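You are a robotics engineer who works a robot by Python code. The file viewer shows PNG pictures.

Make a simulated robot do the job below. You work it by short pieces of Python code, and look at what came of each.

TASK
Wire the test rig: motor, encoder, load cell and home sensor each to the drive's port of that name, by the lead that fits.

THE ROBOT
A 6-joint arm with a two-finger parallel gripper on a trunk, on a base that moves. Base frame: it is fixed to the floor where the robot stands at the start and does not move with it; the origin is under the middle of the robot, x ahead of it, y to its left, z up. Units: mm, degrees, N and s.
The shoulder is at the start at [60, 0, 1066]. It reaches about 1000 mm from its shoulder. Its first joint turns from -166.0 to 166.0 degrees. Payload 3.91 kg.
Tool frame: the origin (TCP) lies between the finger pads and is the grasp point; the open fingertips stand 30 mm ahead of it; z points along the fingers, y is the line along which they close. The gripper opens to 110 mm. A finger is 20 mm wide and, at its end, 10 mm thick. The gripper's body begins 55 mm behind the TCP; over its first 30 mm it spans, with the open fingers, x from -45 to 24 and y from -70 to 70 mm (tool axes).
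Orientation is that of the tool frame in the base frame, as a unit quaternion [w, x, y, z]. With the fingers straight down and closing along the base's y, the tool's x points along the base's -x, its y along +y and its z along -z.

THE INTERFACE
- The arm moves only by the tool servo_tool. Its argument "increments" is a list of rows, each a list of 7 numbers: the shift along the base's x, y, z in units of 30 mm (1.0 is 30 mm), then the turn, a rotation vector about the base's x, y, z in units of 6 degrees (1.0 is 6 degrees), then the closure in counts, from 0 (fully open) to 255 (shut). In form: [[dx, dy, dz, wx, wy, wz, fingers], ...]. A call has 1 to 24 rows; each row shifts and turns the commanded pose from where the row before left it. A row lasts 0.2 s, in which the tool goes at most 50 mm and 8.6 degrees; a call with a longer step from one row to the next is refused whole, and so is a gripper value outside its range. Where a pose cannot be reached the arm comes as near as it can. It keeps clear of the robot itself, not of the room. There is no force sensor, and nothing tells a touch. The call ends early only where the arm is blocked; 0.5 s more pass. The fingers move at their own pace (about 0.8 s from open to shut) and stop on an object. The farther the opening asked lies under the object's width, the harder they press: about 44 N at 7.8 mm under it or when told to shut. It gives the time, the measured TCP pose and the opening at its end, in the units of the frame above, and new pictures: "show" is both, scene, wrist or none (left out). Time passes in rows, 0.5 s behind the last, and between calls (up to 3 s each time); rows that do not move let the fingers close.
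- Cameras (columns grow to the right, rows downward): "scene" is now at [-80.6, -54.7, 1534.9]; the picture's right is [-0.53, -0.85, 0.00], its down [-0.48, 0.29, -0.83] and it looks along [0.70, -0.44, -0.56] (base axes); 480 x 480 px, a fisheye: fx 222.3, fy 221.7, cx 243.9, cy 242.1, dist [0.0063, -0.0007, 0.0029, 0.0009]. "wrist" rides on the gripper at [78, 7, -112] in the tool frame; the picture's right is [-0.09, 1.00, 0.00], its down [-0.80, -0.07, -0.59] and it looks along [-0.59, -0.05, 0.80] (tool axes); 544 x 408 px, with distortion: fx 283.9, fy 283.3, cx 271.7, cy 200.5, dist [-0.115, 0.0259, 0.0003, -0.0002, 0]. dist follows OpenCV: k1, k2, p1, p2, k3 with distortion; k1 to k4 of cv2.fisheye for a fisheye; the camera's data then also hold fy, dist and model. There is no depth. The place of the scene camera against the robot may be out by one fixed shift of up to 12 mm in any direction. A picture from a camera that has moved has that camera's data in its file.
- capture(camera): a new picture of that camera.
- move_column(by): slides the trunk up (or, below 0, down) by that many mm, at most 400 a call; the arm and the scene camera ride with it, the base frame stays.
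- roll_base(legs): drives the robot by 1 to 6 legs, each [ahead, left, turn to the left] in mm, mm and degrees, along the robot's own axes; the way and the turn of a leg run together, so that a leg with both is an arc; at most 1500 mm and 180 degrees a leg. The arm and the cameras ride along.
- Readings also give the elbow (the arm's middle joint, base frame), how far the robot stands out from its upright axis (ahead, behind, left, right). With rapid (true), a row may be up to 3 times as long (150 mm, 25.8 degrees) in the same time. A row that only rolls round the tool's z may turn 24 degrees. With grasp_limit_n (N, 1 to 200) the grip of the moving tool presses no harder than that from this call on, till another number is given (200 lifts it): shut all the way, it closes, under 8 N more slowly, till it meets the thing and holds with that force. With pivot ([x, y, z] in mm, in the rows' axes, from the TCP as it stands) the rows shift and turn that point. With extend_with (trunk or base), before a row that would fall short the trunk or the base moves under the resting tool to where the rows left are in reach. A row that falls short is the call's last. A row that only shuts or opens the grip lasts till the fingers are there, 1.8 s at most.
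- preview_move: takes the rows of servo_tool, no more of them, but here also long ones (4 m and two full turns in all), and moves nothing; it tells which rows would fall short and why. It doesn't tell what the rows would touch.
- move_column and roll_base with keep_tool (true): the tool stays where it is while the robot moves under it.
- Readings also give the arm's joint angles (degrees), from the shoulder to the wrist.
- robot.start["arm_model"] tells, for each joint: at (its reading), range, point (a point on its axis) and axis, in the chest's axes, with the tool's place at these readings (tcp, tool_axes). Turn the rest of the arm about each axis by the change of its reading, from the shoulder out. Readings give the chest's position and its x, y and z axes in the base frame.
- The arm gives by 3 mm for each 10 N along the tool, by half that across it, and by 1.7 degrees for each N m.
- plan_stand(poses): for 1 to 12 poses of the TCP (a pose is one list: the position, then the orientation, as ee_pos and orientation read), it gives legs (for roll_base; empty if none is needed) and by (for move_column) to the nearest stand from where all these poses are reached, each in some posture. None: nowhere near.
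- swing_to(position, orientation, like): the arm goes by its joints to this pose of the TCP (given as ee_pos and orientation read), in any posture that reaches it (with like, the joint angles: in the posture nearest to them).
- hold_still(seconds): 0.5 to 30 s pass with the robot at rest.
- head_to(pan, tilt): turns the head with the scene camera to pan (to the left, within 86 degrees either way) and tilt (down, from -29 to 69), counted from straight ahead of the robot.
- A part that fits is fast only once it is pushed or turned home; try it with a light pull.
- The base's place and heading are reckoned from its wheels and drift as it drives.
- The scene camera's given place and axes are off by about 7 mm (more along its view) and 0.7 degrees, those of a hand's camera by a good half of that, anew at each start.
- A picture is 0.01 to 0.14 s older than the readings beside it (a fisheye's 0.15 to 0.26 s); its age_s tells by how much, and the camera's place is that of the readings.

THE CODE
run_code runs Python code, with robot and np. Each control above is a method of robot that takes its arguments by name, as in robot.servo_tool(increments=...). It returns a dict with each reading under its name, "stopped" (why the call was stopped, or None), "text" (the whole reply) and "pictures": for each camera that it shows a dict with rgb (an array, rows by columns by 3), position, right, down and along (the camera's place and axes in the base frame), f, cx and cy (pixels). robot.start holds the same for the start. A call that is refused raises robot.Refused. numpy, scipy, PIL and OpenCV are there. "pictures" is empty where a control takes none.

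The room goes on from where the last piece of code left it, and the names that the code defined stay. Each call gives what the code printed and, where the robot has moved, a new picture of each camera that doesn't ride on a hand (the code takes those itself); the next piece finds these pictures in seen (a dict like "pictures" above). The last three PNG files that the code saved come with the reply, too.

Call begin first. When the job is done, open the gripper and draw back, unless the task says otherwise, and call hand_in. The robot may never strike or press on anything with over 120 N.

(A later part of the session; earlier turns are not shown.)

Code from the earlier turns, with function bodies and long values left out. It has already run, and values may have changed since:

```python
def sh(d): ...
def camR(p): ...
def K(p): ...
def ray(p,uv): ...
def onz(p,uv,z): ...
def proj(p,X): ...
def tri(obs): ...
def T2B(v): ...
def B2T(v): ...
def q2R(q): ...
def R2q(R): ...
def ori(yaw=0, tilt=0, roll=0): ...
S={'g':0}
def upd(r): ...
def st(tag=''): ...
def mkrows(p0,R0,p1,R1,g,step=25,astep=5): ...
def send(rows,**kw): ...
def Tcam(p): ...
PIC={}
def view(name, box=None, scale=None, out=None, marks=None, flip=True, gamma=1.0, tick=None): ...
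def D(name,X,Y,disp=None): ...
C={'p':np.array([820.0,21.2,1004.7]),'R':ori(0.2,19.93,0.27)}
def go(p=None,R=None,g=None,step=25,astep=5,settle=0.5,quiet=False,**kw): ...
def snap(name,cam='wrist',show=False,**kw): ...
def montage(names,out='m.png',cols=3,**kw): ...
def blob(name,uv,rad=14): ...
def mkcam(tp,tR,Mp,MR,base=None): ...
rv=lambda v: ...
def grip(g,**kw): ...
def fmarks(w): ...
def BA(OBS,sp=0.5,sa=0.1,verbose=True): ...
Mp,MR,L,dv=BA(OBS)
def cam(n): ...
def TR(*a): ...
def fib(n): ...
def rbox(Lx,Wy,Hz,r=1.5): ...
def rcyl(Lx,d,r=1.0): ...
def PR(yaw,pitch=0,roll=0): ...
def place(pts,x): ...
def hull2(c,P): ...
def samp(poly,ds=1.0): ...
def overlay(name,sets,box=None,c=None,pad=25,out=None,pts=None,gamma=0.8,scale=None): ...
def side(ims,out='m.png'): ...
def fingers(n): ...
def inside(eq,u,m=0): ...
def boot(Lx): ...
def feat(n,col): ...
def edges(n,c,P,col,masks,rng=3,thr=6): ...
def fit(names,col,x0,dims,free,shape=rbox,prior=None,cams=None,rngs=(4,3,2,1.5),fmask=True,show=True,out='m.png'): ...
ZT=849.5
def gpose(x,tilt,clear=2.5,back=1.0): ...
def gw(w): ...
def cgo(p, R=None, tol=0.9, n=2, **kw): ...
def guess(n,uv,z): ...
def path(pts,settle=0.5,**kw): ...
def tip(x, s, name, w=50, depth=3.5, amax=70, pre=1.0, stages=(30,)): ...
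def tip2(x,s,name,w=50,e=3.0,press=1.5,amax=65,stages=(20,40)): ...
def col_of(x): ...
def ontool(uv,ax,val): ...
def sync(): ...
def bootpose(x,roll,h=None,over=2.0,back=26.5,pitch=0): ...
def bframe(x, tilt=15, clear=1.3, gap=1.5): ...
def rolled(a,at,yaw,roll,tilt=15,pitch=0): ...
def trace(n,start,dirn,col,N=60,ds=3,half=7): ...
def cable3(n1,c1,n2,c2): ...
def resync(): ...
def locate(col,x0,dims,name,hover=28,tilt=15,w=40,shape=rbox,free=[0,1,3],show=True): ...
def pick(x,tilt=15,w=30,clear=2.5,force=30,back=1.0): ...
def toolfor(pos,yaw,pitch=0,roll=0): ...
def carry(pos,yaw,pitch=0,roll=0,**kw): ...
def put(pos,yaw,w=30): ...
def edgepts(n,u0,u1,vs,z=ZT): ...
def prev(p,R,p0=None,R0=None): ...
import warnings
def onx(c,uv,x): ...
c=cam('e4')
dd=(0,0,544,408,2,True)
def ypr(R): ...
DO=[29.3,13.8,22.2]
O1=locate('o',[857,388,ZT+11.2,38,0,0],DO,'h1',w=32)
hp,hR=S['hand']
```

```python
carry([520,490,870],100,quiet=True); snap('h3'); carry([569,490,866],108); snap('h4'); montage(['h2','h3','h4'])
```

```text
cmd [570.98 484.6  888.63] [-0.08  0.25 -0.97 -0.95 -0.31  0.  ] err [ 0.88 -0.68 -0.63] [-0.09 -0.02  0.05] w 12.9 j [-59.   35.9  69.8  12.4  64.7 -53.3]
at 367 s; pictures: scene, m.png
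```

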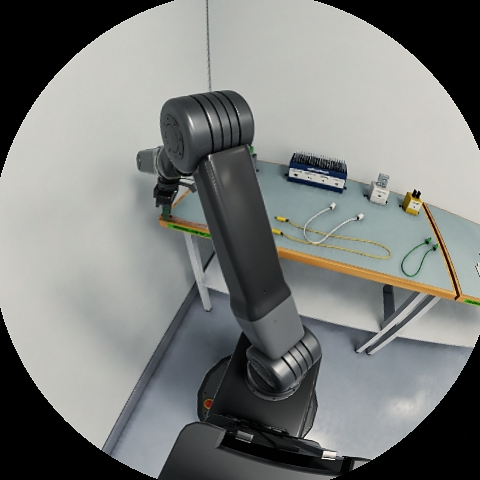

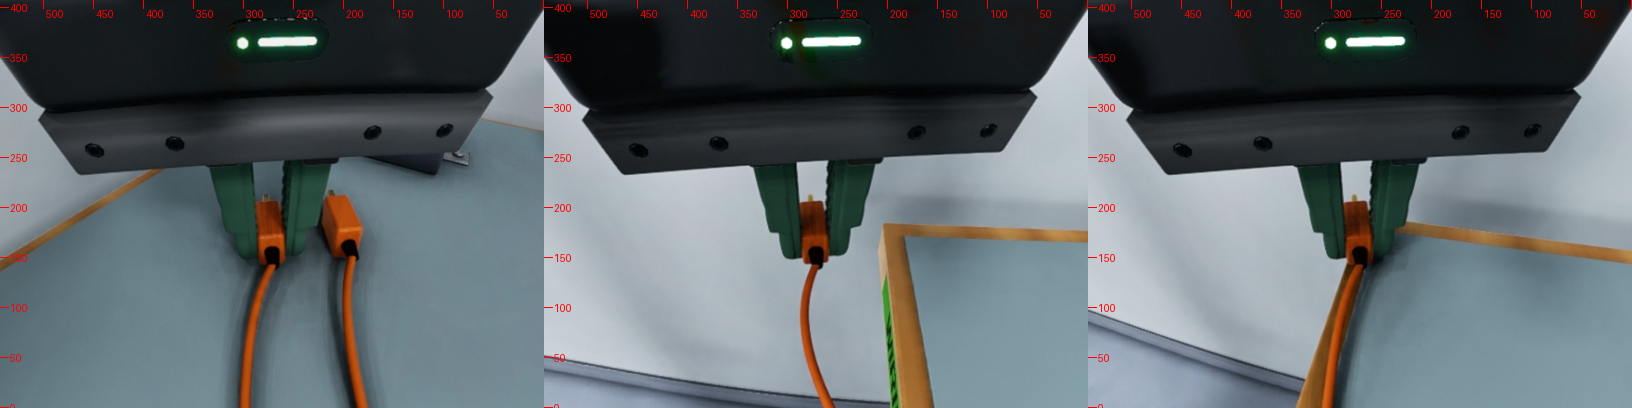

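```python
p,R=toolfor([569,490,ZT+10.7],108); cgo(p,R,step=3,tol=0.7,quiet=True); snap('h3')
grip(gw(19)); snap('h4'); upd(robot.hold_still(seconds=1)); snap('h5')
montage(['h3','h4','h5'],box=(220,90,330,230),scale=4)
```

```text
at [570.94 482.83 883.5 ] miss [-0.35 -0.12  1.62]
grip 211 w 18.8
at 372 s; pictures: scene, m.png
```

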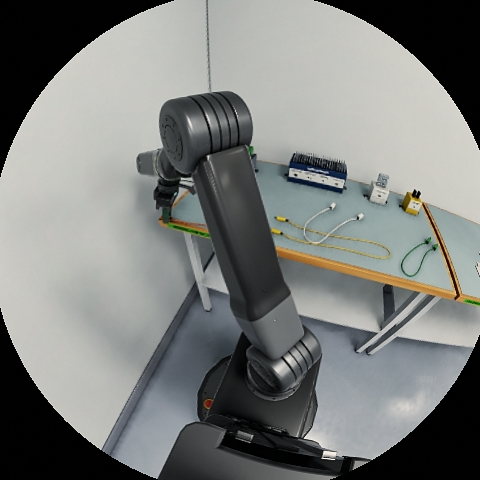

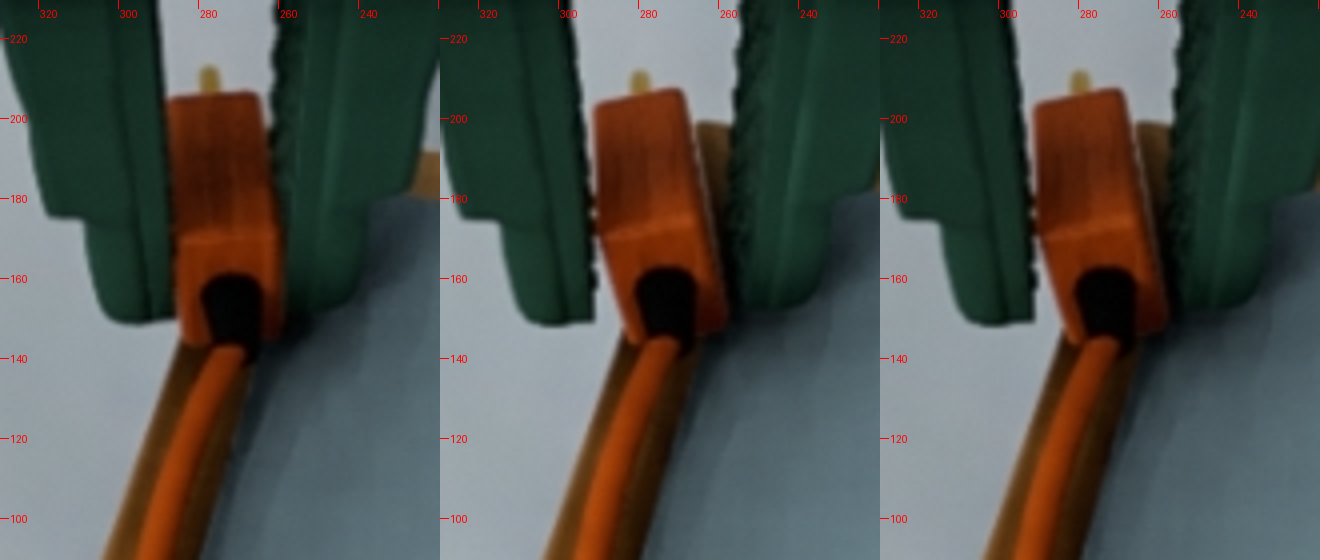

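```python
grip(gw(23)); snap('h6')
x0=np.r_[569,490,ZT+10.5,108,0,-6]
for n in ('h5','h6'): y=fit([n],'o',x0,DO,[0,1,3,4,5],rngs=(4,3,2),show=False)
montage(['h5','h6'],box=(220,90,330,230),scale=5)
```

```text
grip 202 w 22.6
fit [566.93 489.57 860.   108.7  -11.77  -9.14  29.3   13.8   22.2 ] n [105] med 0.38609793650313406
fit [567.17 491.47 860.   107.9   -7.14  -7.86  29.3   13.8   22.2 ] n [140] med 0.30556226191163205
at 373 s; pictures: scene, m.png
```

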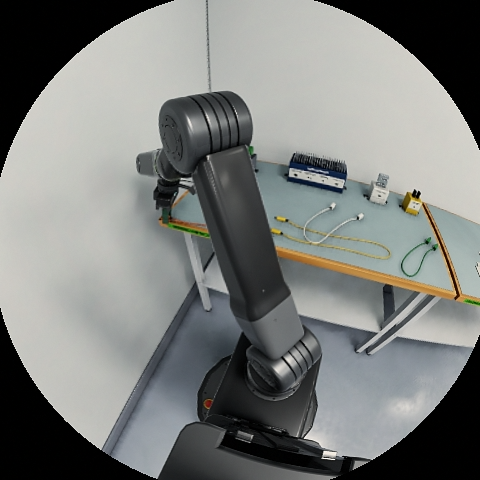

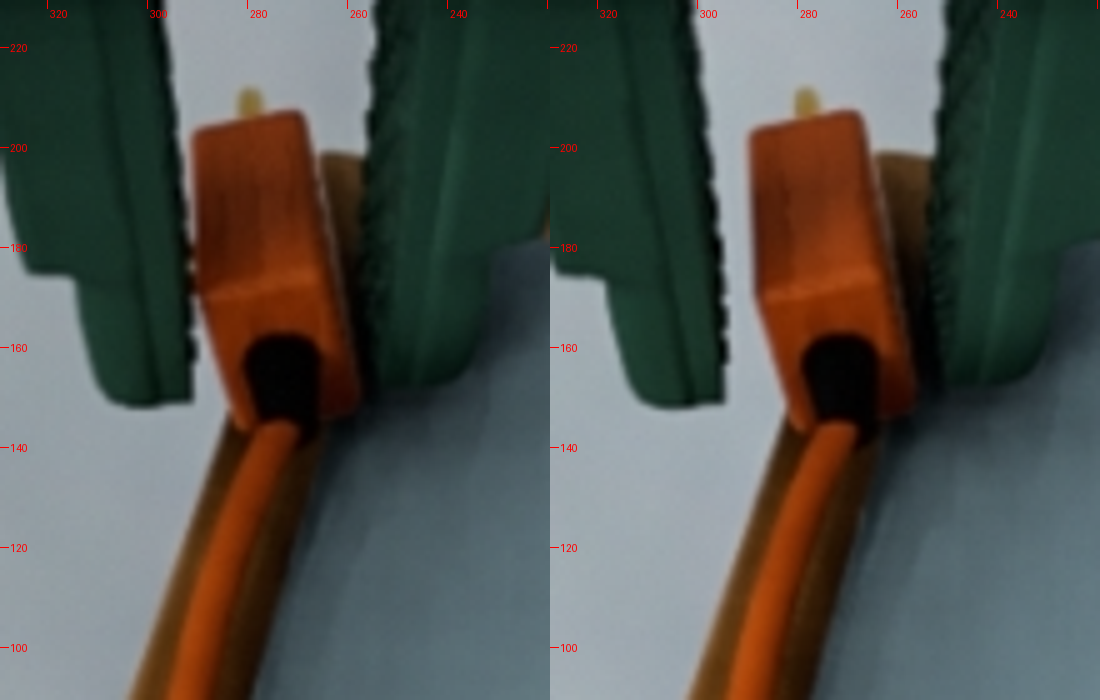

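```python
grip(gw(40)); go(C['p']+[0,0,30],step=8,quiet=True); snap('h7')
go([540,480,940],ori(80,5,-15),quiet=True); 
go([520,490,905],ori(90,0,-50),quiet=True); snap('h8')
go([500,492,875],ori(90,0,-90),quiet=True)
cgo([520,492,859],step=8,quiet=True); snap('h9')
O1=fit(['h7','h8','h9'],'o',y[:6]*[1,1,1,1,0.3,1],DO,[0,1,2,3,4,5],rngs=(5,4,3,2),out='m1.png')
view('h9')
```

```text
grip 163 w 38.9
  at [520.15 492.13 858.2 ] miss [ 0.15  0.13 -0.8 ]
fit [566.57 490.03 860.   107.75  -5.09  -6.85  29.3   13.8   22.2 ] n [131, 110, 132] med 0.45339913577635116
at 388 s; pictures: scene, m1.png, h9.png
```

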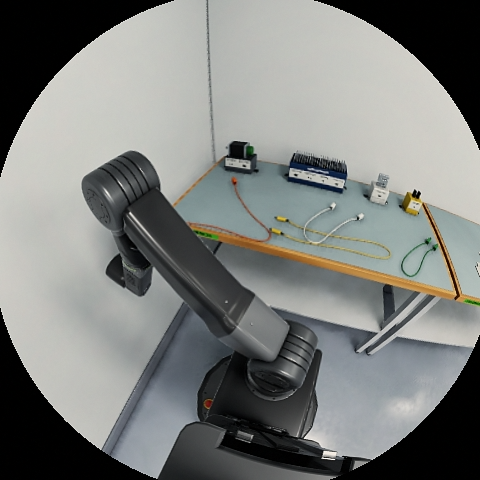

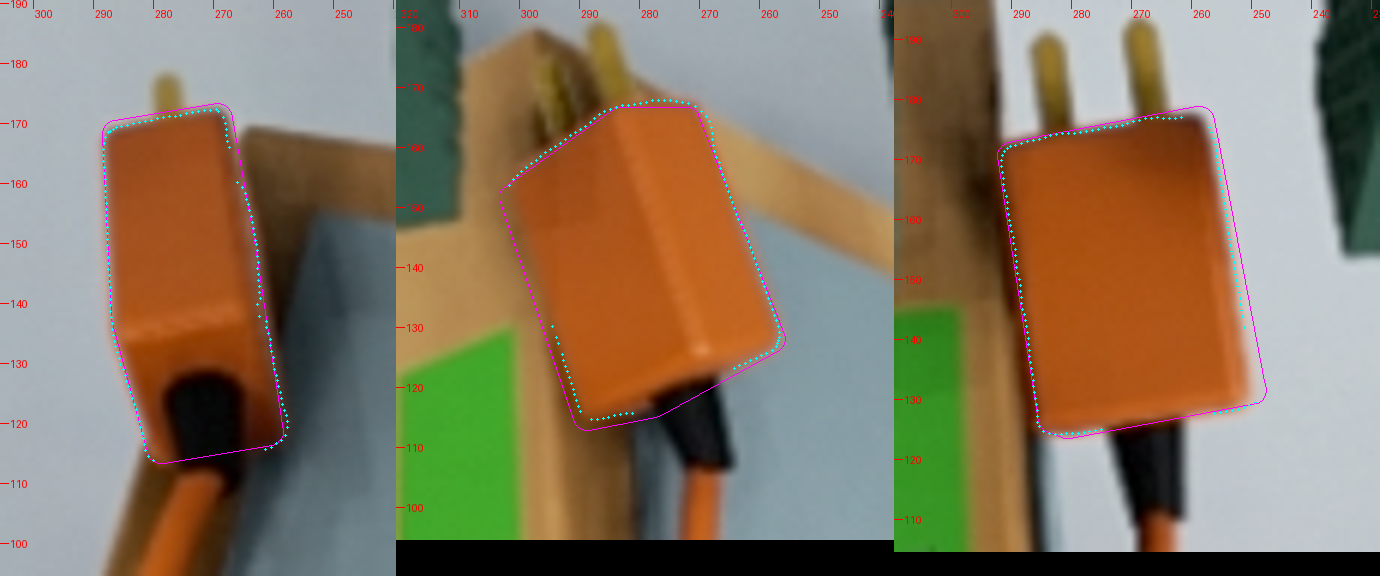

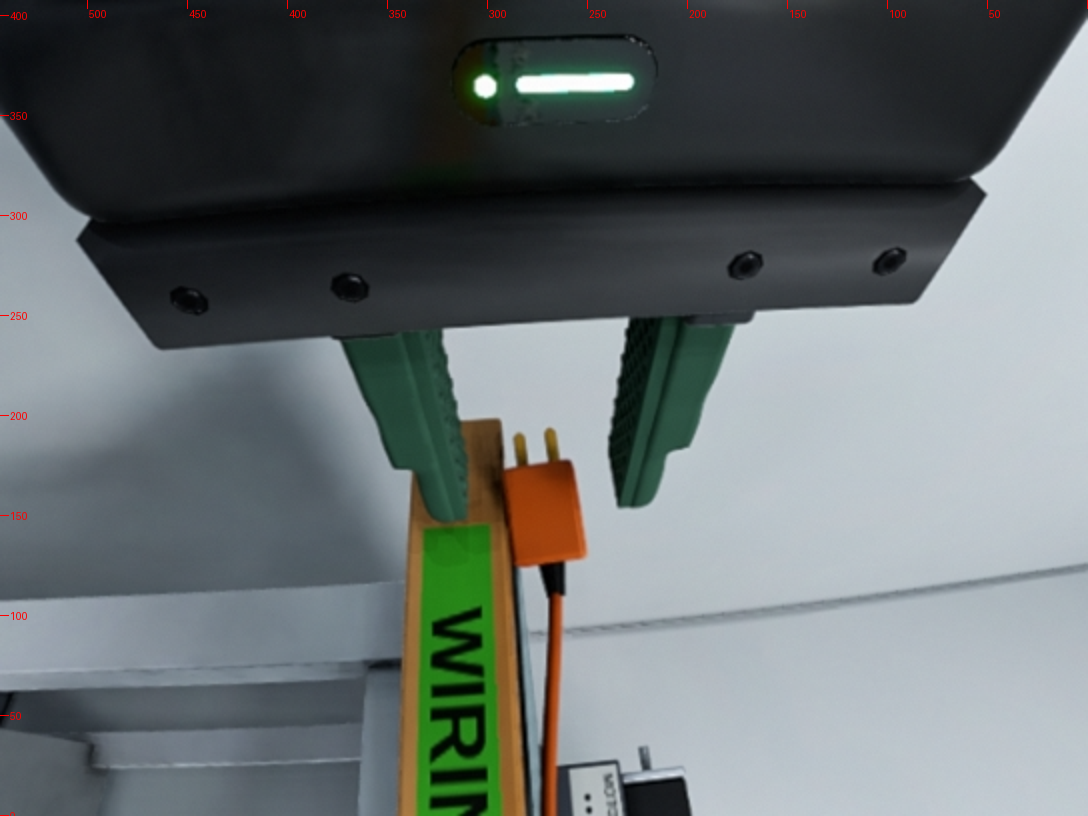

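```python
O1=fit(['h7','h8','h9'],'o',O1[:6],DO,list(range(9)),rngs=(3,2,2),show=False)
cgo([535.0,492,860.3],step=4,tol=0.6); snap('h10')
grip(255,grasp_limit_n=25); snap('h11')
montage(['h10','h11'],box=(220,90,340,230),scale=5)
```

```text
fit [566.63 490.09 859.74 108.23  -4.11  -6.49  28.71  14.25  21.25] n [122, 104, 147] med 0.29084995808743486
cmd [534.67 494.   861.3 ] [ 1. -0. -0. -0.  0. -1.] err [-1.85 -1.58 -2.3 ] [-0.07  0.34 -0.07] w 39.7 j [-80.3  52.5  98.8 -98.2  85.2  61.6]
  at [533.08 492.32 859.5 ] miss [-1.92  0.32 -0.8 ]
grip 255 w 21.2
at 394 s; pictures: scene, m.png
```

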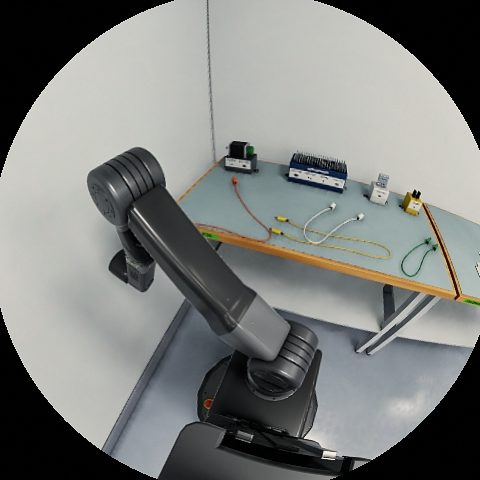

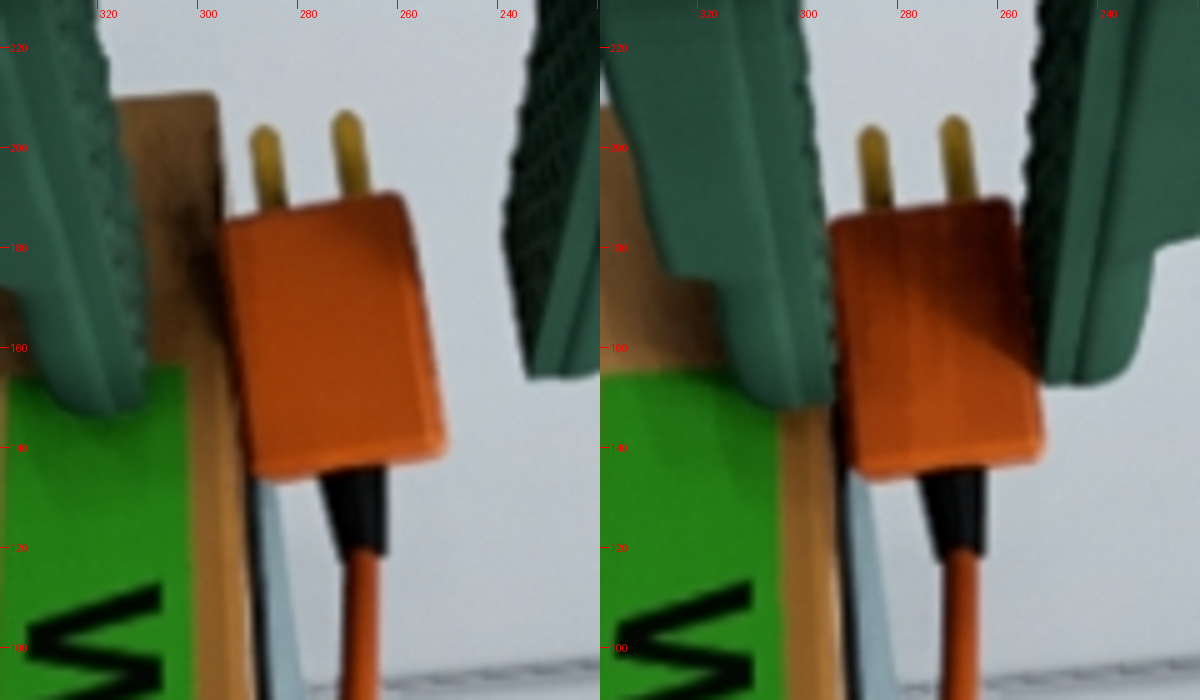

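```python
print(C['p']-S['p'])
go(C['p']+[-4,0,0.5],step=2); go(C['p']+[-2,0,25],step=8); S['off']=C['p']-S['p']; snap('i0')
# flat pose: dims L, wide, thin
DOF=[29.0,21.4,14.0]
def inhand(n,col,hp,hR,dims,free=[0,2,4],prior=None,shape=rbox,rngs=(4,3,2,1.5),out='m.png',show=True):
    # fit in a frame where the tool is turned so that the plug lies about level along +x
    Rn=hR.T; c=mkcam(np.zeros(3),Rn,Mp,MR)
    y=fit([n],col,np.r_[Rn@hp,0,0,0],dims,free,cams=[c],rngs=rngs,prior=prior,shape=shape,out=out,show=show)
    hp2=Rn.T@y[:3]; hR2=Rn.T@PR(*y[3:6]); ax=hR2[:,0]
    print('in hand: centre',hp2,'tilt',np.degrees(np.arctan2(ax[2],-ax[0])),'yaw,roll',y[3],y[5])
    return hp2,hR2
hp=np.array([2.,0,33.5]); hR=ori(0,-18).T
S['hand']=inhand('i0','o',hp,hR,DOF,free=[0,1,2,3,4,5],prior=[3,1,3,2,6,2,1,1,1])
```

```text
[2.79 0.04 2.26]
cmd [534.05 493.37 863.56] [ 1. -0. -0. -0.  0. -1.] err [-0.12 -2.65 -0.96] [-0.14  0.38 -0.  ] w 21.2 j [-80.3  52.   98.9 -98.2  85.   61.2]
cmd [532.05 493.37 888.56] [ 1. -0. -0. -0.  0. -1.] err [ 0.4  -1.35 -1.26] [-0.07  0.34 -0.07] w 21.2 j [-80.5  49.2  98.9 -97.8  84.8  58.4]
fit [-10.99  -0.97 -35.34   0.72  -5.58  -1.79  29.    21.4   14.  ] n [79] med 0.24529664050754718
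in hand: centre [-0.47 -0.97 37.01] tilt -12.417464677770411 yaw,roll 0.7173617390689241 -1.7899112694804564
at 397 s; pictures: scene, m.png
```

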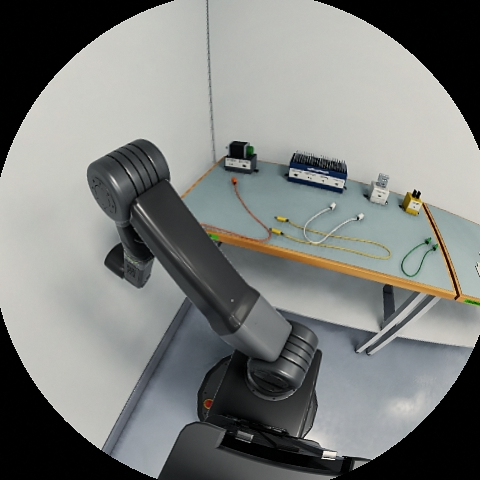

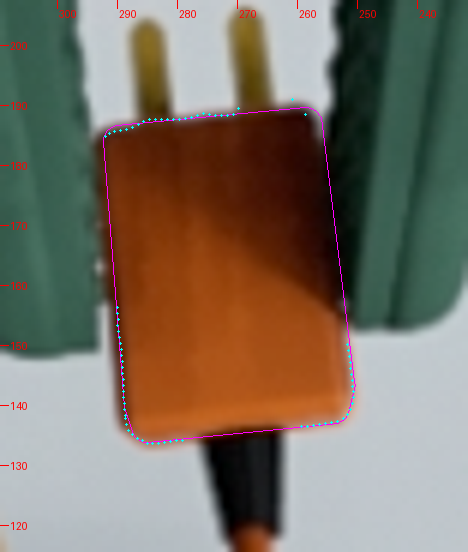

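```python
S['hand']=(np.array([1.0,0,34.0]),ori(0,-17).T)
carry([590,490,920],105,0,-70,quiet=True); carry([680,480,915],85,0,-30,quiet=True); carry([790,440,890],45,0,0)
snap('i1'); p,R=toolfor([790,440,ZT+11],45); cgo(p,R,step=8,quiet=True); snap('i2')
montage(['i1','i2'],scale=2,box=(100,0,440,260))
```

```text
!! None {'out of reach, approached as far as the arm can': 'row 8 (row 8: joint 5 at its end (1 is at the shoulder); short by 6.0 mm and 2.0 degrees)'}
cmd [797.31 449.06 923.48] [-0.21 -0.21 -0.96 -0.71  0.71  0.  ] err [-29.46   9.73   2.92] [-2.83 -6.62  9.31] w 21.2 j [-49.5  64.8  14.6  -8.7 114.8  -6.4]
t: 404.2
ee_pos: [889.8, 91.4, 926.5]
orientation: [-0.111, -0.241, 0.96, -0.089]
grip_width: 21.2
joint angles: [-49.5, 64.8, 0.0, 14.5, -8.6, 114.8, -6.4]
elbow: [564.9, 46.0, 1098.0]
out of reach, approached as far as the arm can: row 8 (row 8: joint 5 at its end (1 is at the shoulder); short by 6.0 mm and 2.0 degrees)
joints allow a turn about the tool's z of: [170.0, -160.0]
trunk travel left (down, up): [-281.0, 259.0]
robot x, y, heading: [172.8, -81.5, -24.9]
stands out: [637.0, 280.0, 605.0, 280.0]
chest position: [180.1, -81.9, 868.4]
chest axes: [[0.9066, -0.4219, -0.0013], [0.4219, 0.9066, -0.002], [0.002, 0.0012, 1.0]]
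head pan, tilt: [20.1, 45.0]
Traceback (most recent call last):
  File "code51", line 3, in <module>
    carry([590,490,920],105,0,-70,quiet=True); carry([680,480,915],85,0,-30,quiet=True); carry([790,440,890],45,0,0)
                                                                                         ~~~~~^^^^^^^^^^^^^^^^^^^^^^
  File "code38", line 3, in carry
    p,R=toolfor(pos,yaw,pitch,roll); return go(p+S['off'],R,**({'step':20}|kw))
                                            ~~^^^^^^^^^^^^^^^^^^^^^^^^^^^^^^^^^
  File "code13", line 22, in go
    print(r['text']); raise RuntimeError('move fell short')
                      ^^^^^^^^^^^^^^^^^^^^^^^^^^^^^^^^^^^^^
RuntimeError: move fell short
at 405 s; pictures: scene
```

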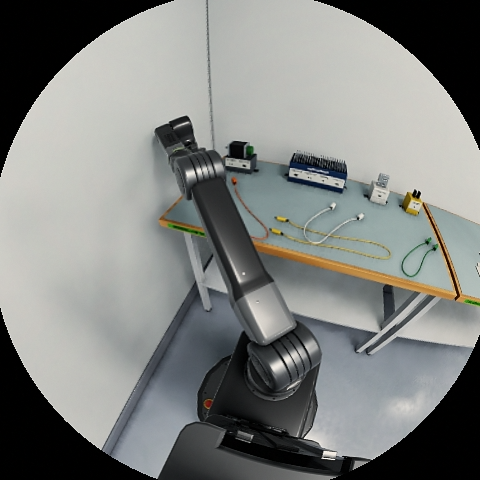

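```python
def reset():
    upd(robot.hold_still(seconds=0.5)); C['p']=S['p'].copy(); C['R']=S['R'].copy(); S['off']=np.zeros(3)
reset()
carry([720,420,890],60,0,0); print(S['r']['stands out'])
snap('i1'); p,R=toolfor([720,420,ZT+11],60); cgo(p,R,step=8,quiet=True); snap('i2')
montage(['i1','i2'],scale=2,box=(100,0,440,260))
```

```text
cmd [725.45 429.44 922.22] [-0.15 -0.25 -0.96 -0.87  0.5   0.  ] err [-1.47  0.4  -1.82] [-0.04 -0.03  0.08] w 21.2 j [-49.4  55.3  32.9  -3.3 108.5 -11.2]
[613.0, 280.0, 569.0, 280.0]
  at [725.22 427.88 892.  ] miss [-0.23 -1.56 -0.72]
at 411 s; pictures: scene, m.png
```

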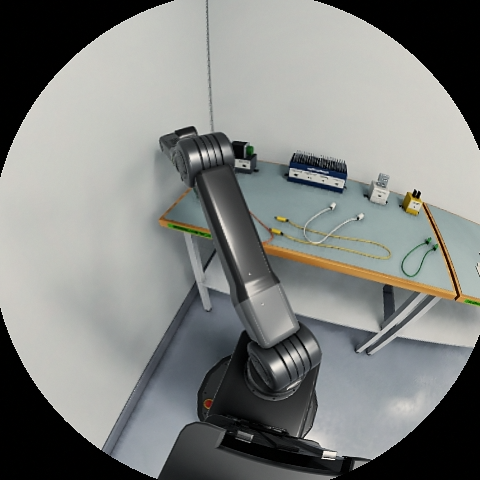

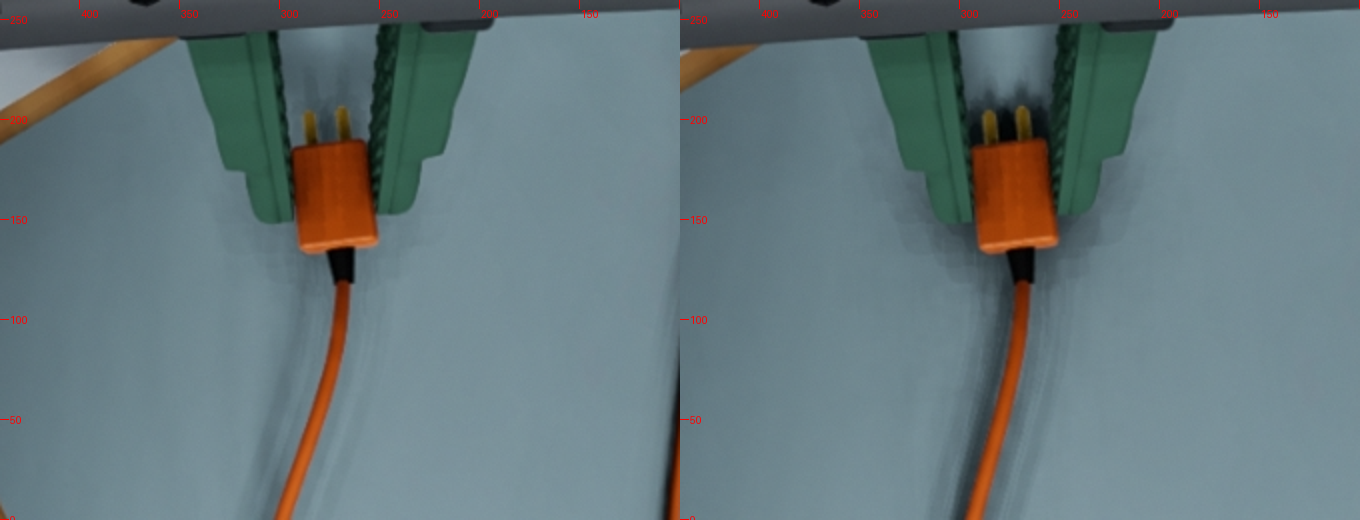

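```python
def cornerpose(Fxy,yaw,tilt,hlow):
    # front fingertip corner above Fxy, lowest corner hlow over the mat
    R=ori(yaw,tilt); h=hlow+max(0,20*np.sin(np.radians(tilt)))
    return np.r_[Fxy,ZT+h]-R@np.array([-10,0,30.]),R
Fxy=(S['p']+S['R']@np.array([-10,0,30.]))[:2]; print('corner height',(S['p']+S['R']@np.array([-10,0,30.]))[2]-ZT)
grip(255,grasp_limit_n=3); S['off']=C['p']-S['p']; ns=[]
for i,(t,h) in enumerate([(-17,7),(0,8),(15,7.5),(30,7),(30,2.3)]):
    p,R=cornerpose(Fxy,60,t,h)
    if i in (0,4): go(C['p']+p-S['p'],R,step=1.5,quiet=True)
    else: go(p+S['off'],R,astep=3,quiet=True)
    print(t,h,S['p']-p,S['w']); ns.append('j%d'%i); snap(ns[-1])
montage(ns,box=(220,100,330,230),scale=4,cols=5)
```

```text
corner height 10.88683386018829
grip 255 w 22.1
-17 7 [ 1.33 -0.01  1.49] 21.8
0 8 [-0.11 -1.81  2.3 ] 21.8
15 7.5 [ 1.41 -0.37  1.23] 21.8
30 7 [ 0.34 -0.9   2.22] 21.8
30 2.3 [ 0.22  1.48 -0.58] 21.8
at 421 s; pictures: scene
```

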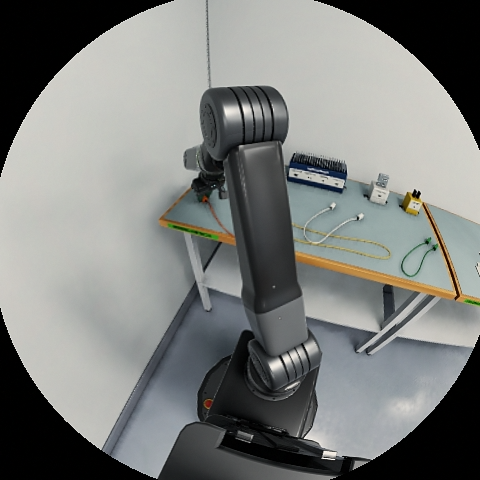

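```python
montage(ns,box=(220,100,330,230),scale=4,cols=5,out='m2.png')
```

```text
at 421 s; pictures: none, as the robot has not moved
```

```python
montage(ns,box=(220,100,330,230),scale=4,cols=3,out='m2.png')
```

```text
at 421 s; pictures: m2.png
```

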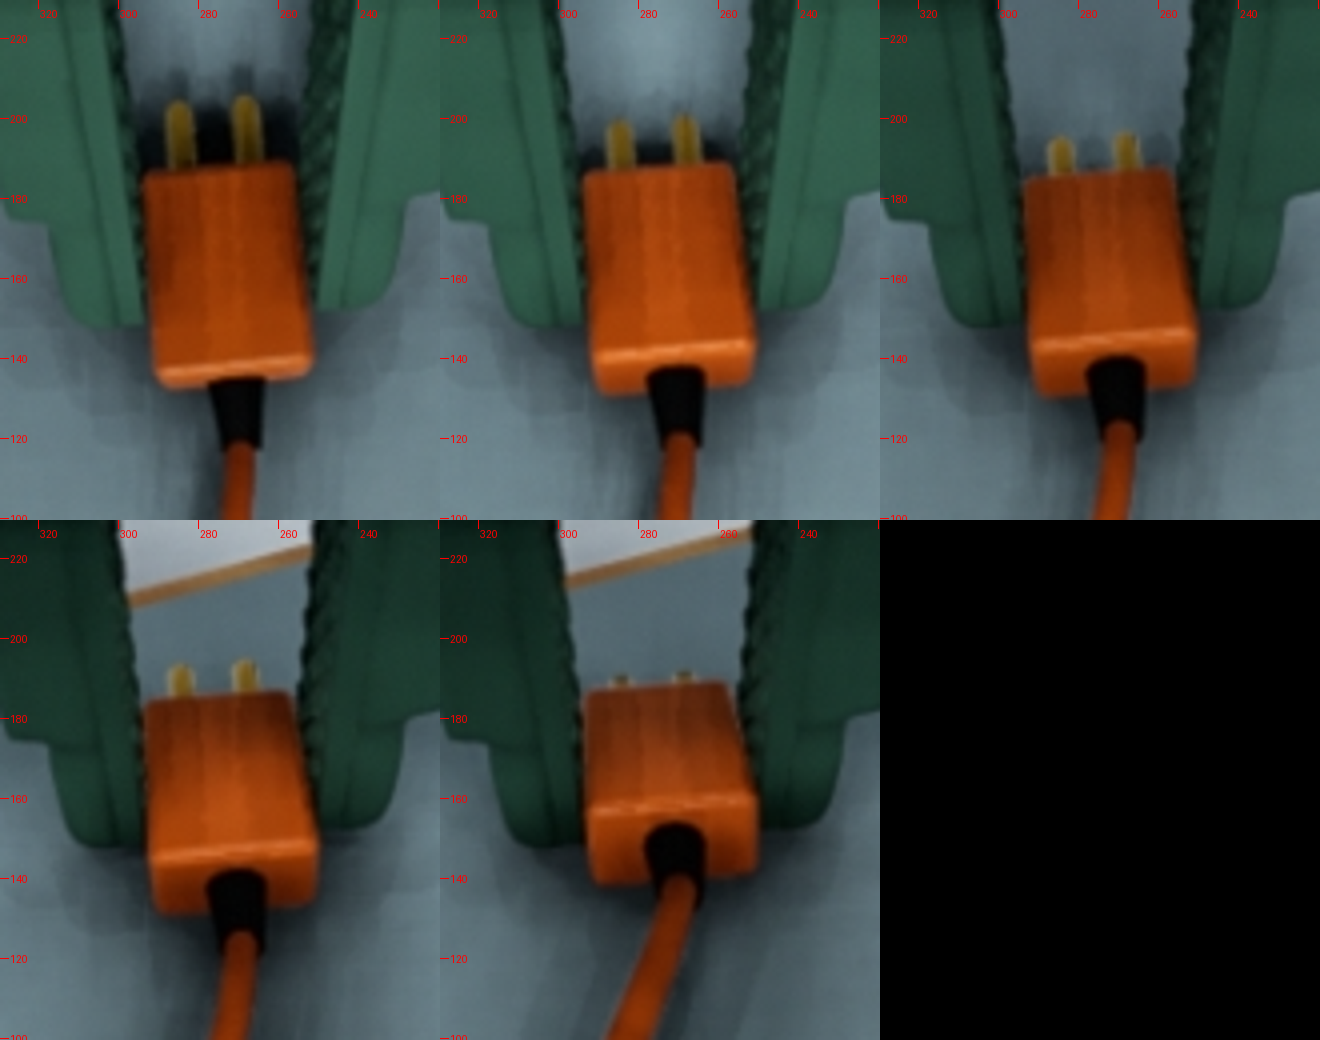

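```python
grip(255,grasp_limit_n=200); snap('j5')
DOF=[29.4,21.6,13.7]
x0=np.r_[Fxy-PR(60)[:2,0]*11,ZT+7,60,0,0]
y=fit(['j5'],'o',x0,DOF,[0,1,3],rngs=(6,4,3,2),fmask=False,out='m1.png')
hp=S['R'].T@(y[:3]-S['p']); print(hp,S['p'])
y2=fit(['j5'],'o',y[:6],DOF,[0,1,2,3,4,5],rngs=(2,1.5),fmask=False,out='m2.png')
print(S['R'].T@(y2[:3]-S['p']))
S['hand']=(hp*[1,0,1],ori(0,30).T)
go(C['p']+[0,0,30],step=10); snap('j6')
inhand('j6','o',*S['hand'],DOF,show=False)
```

```text
grip 255 w 20.5
fit [719.96 419.79 856.5   59.33   0.     0.    29.4   21.6   13.7 ] n [114] med 0.2475075972128593
[ 2.55 -0.03 28.24] [713.98 409.4  882.2 ]
fit [720.28 420.33 856.8   59.48   5.19  -0.52  29.4   21.6   13.7 ] n [139] med 0.20965955852119578
[ 1.85 -0.03 28.31]
cmd [715.38 411.3  912.54] [ 0.25  0.43 -0.87 -0.87  0.5   0.  ] err [ 1.34 -3.05 -0.94] [ 0.04  0.   -0.04] w 20.5 j [-45.   32.5  75.2  11.   43.5 -21.1]
fit [ 12.3    0.   -25.39   0.     3.91   0.    29.4   21.6   13.7 ] n [62] med 0.1736462394678142
in hand: centre [ 2.04  0.   28.14] tilt 26.08889720495135 yaw,roll 0.0 0.0
at 424 s; pictures: scene, m1.png, m2.png
```

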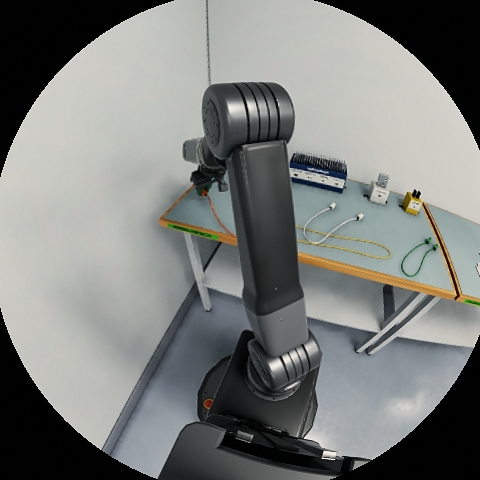

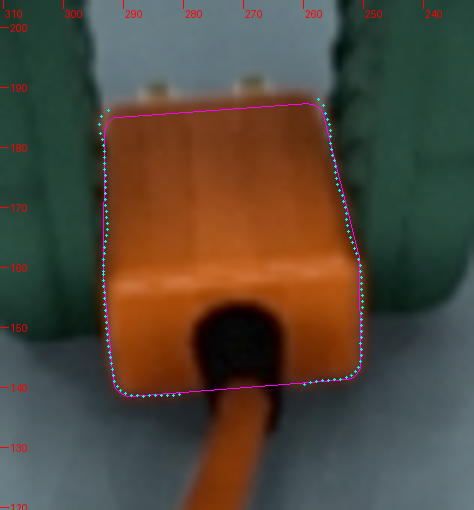

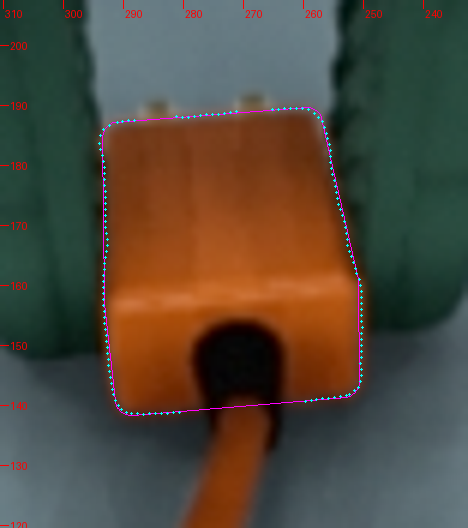

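```python
S['hand']=(np.array([2.05,0,28.15]),ori(0,26.5).T)
L['MM']=(L['MM1']+L['MM2'])/2; L['DM']=(L['DM1']+L['DM2'])/2
NOSE={'o':12.0,'w':9.0,'g':12.0,'y':10.0}
def portpose(k,gap,half=15.0,dy=0,dz=0):
    # gap: from the body's front face to the device's face
    return toolfor(L[k]+[-(gap+half),dy,dz],0)
def portcheck(n,k,keys,half=15.0,nose=12.0,show=True,rad=12):
    c=cam(n); p=PIC[n]; offs=[]; us=[]
    for kk in keys:
        uv,a=blob(n,proj(c,L[kk]),rad=rad)
        uv,a=blob(n,uv,rad=rad); offs.append(onx(c,uv,L[kk][0])-L[kk]); us.append(uv)
    off=np.mean(offs,0); hp,hR=S['hand']; ctr=p['tp']+p['tR']@hp; Rp=p['tR']@hR; tipp=ctr+Rp[:,0]*(half+nose)
    e=tipp-(L[k]+off); print(n,'port seen off',np.array(offs)[:,1:].ravel(),'| tip - port',e,'axis',Rp[:,0])
    if show:
        u=proj(c,tipp); view(n,(u[0]-60,u[1]-60,u[0]+60,u[1]+60),scale=7,marks=us+[u],gamma=0.8)
    return e,off
carry([850,420,895],15,quiet=True)
p,R=portpose('MM',40); go(p+S['off'],R,quiet=True); cgo(p,R,quiet=True); snap('p1')
view('p1',marks=proj(cam('p1'),[L['MM1'],L['MM2'],L['ME']]),out='z1.png')
e,off=portcheck('p1','MM',['MM1','MM2'])
```

```text
at [916.39 411.65 916.4 ] miss [-0.64 -0.03  0.51]
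p1 port seen off [ 1.14 -0.41  1.04 -0.41] | tip - port [-28.51  -1.21   1.1 ] axis [ 1. -0.  0.]
at 430 s; pictures: scene, z1.png, p1.png
```

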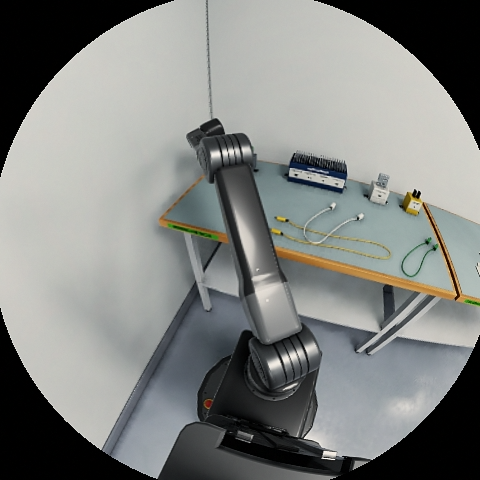

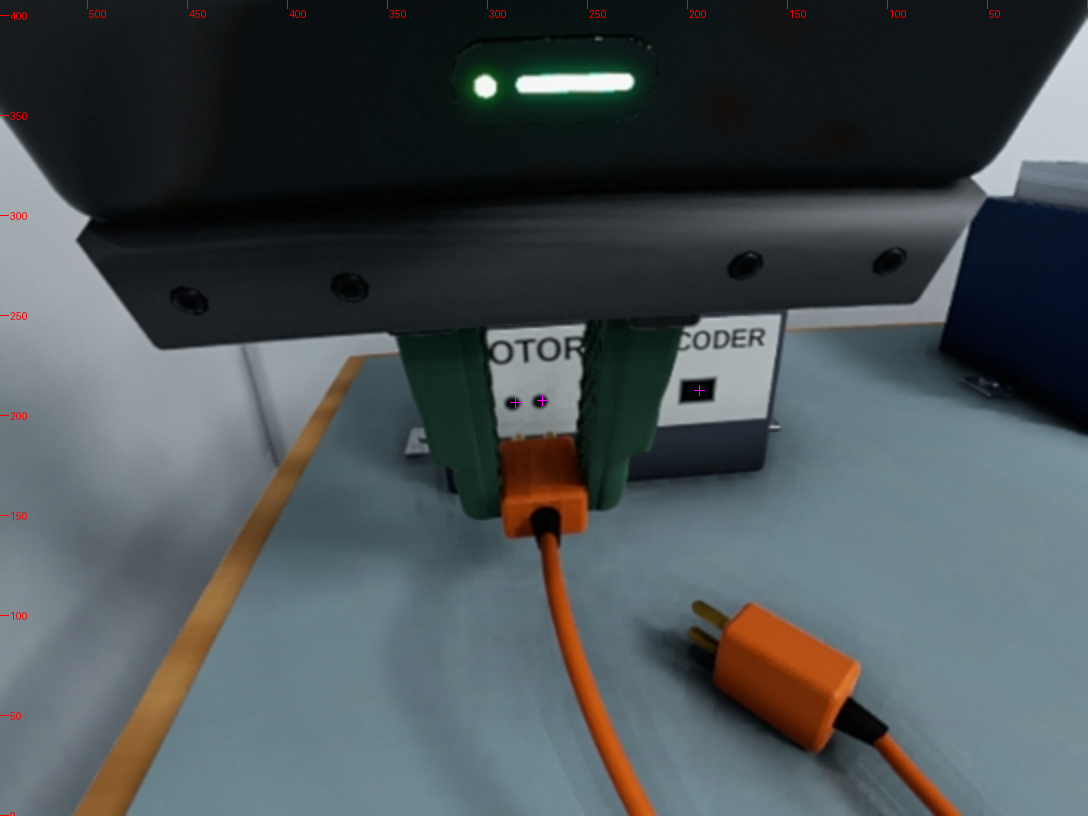

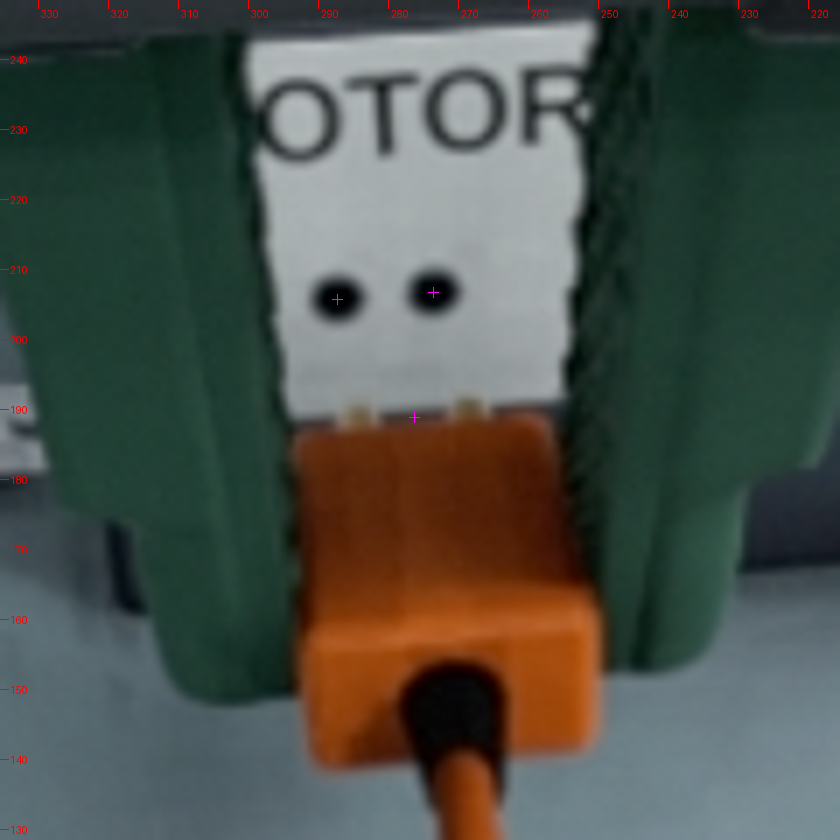

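```python
def align(k,keys,stand,name,n=3,tol=0.35,half=15.0,nose=12.0,e=None):
    for i in range(n):
        if e is not None: go(C['p']-(e+[stand,0,0]),step=4,quiet=True)
        snap(name); e,off=portcheck(name,k,keys,half,nose)
        if np.abs(e[1:]).max()<tol and abs(e[0]+stand)<2: break
    return e
e=align('MM',['MM1','MM2','ME'],8,'p2',e=e)
```

```text
p2 port seen off [ 1.33  0.04  1.16 -5.02  1.45  0.29] | tip - port [-5.85  1.3   0.66] axis [ 1. -0.  0.]
p2 port seen off [ 1.15 -0.05  1.16 -0.04  1.16  0.12] | tip - port [-8.44 -0.08 -1.41] axis [ 1. -0.  0.]
p2 port seen off [ 1.31 -0.92  1.31 -0.89  1.23 -0.73] | tip - port [-8.63 -0.73 -0.36] axis [ 1. -0.  0.]
at 434 s; pictures: scene, p2.png
```

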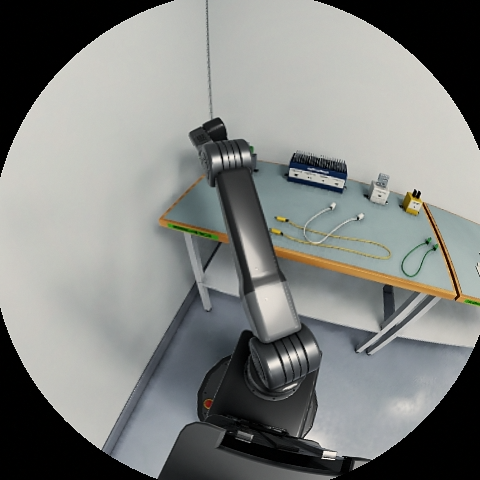

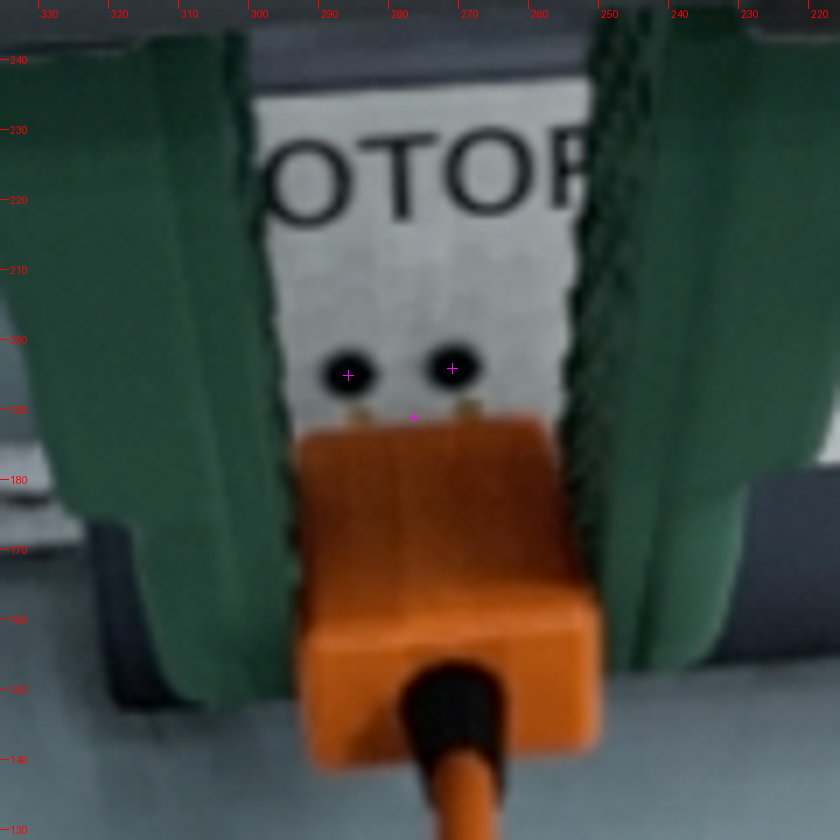

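```python
def push(k,keys,steps,name,half=15.0,nose=12.0,maxlag=4.0,first=(0,0)):
    off0=C['p']-S['p']; ns=[]
    for i,d in enumerate(steps):
        go(C['p']+[d,*(first if i==0 else (0,0))],step=2,quiet=True); ns.append(name+str(i)); snap(ns[-1])
        e,_=portcheck(ns[-1],k,keys,half,nose,show=False); lag=C['p']-S['p']-off0
        print('   depth %.1f lag'%e[0],lag,'w',S['w'])
        if lag[0]>maxlag: break
    montage(ns,box=(170,120,330,250),scale=4,cols=3)
push('MM',['ME'],[6,3,3,3,3,3],'q',first=(0.6,0.3))
```

```text
q0 port seen off [-0.27  0.18] | tip - port [-3.38 -0.15  0.68] axis [ 1. -0.  0.]
   depth -3.4 lag [ 0.65  1.42 -1.9 ] w 20.5
q1 port seen off [ 0.51 -0.19] | tip - port [-0.64  1.    1.05] axis [ 1. -0.  0.]
   depth -0.6 lag [ 0.92 -0.52 -1.9 ] w 20.5
q2 port seen off [1.3 0.2] | tip - port [ 2.76  0.51 -1.04] axis [ 1.  0. -0.]
   depth 2.8 lag [ 0.38 -0.51 -0.4 ] w 20.7
q3 port seen off [0.78 0.36] | tip - port [ 3.99  0.54 -0.42] axis [ 1.   -0.01 -0.  ]
   depth 4.0 lag [ 2.13 -0.44 -1.2 ] w 20.7
q4 port seen off [1.3  0.66] | tip - port [ 6.8   0.26 -0.8 ] axis [ 1.   -0.01 -0.01]
   depth 6.8 lag [ 2.26 -0.67 -1.2 ] w 20.7
q5 port seen off [ 0.92 -0.12] | tip - port [ 8.42  0.21 -0.91] axis [ 1.   -0.01 -0.01]
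   depth 8.4 lag [ 3.44 -0.31 -0.6 ] w 20.7
at 442 s; pictures: scene, m.png
```

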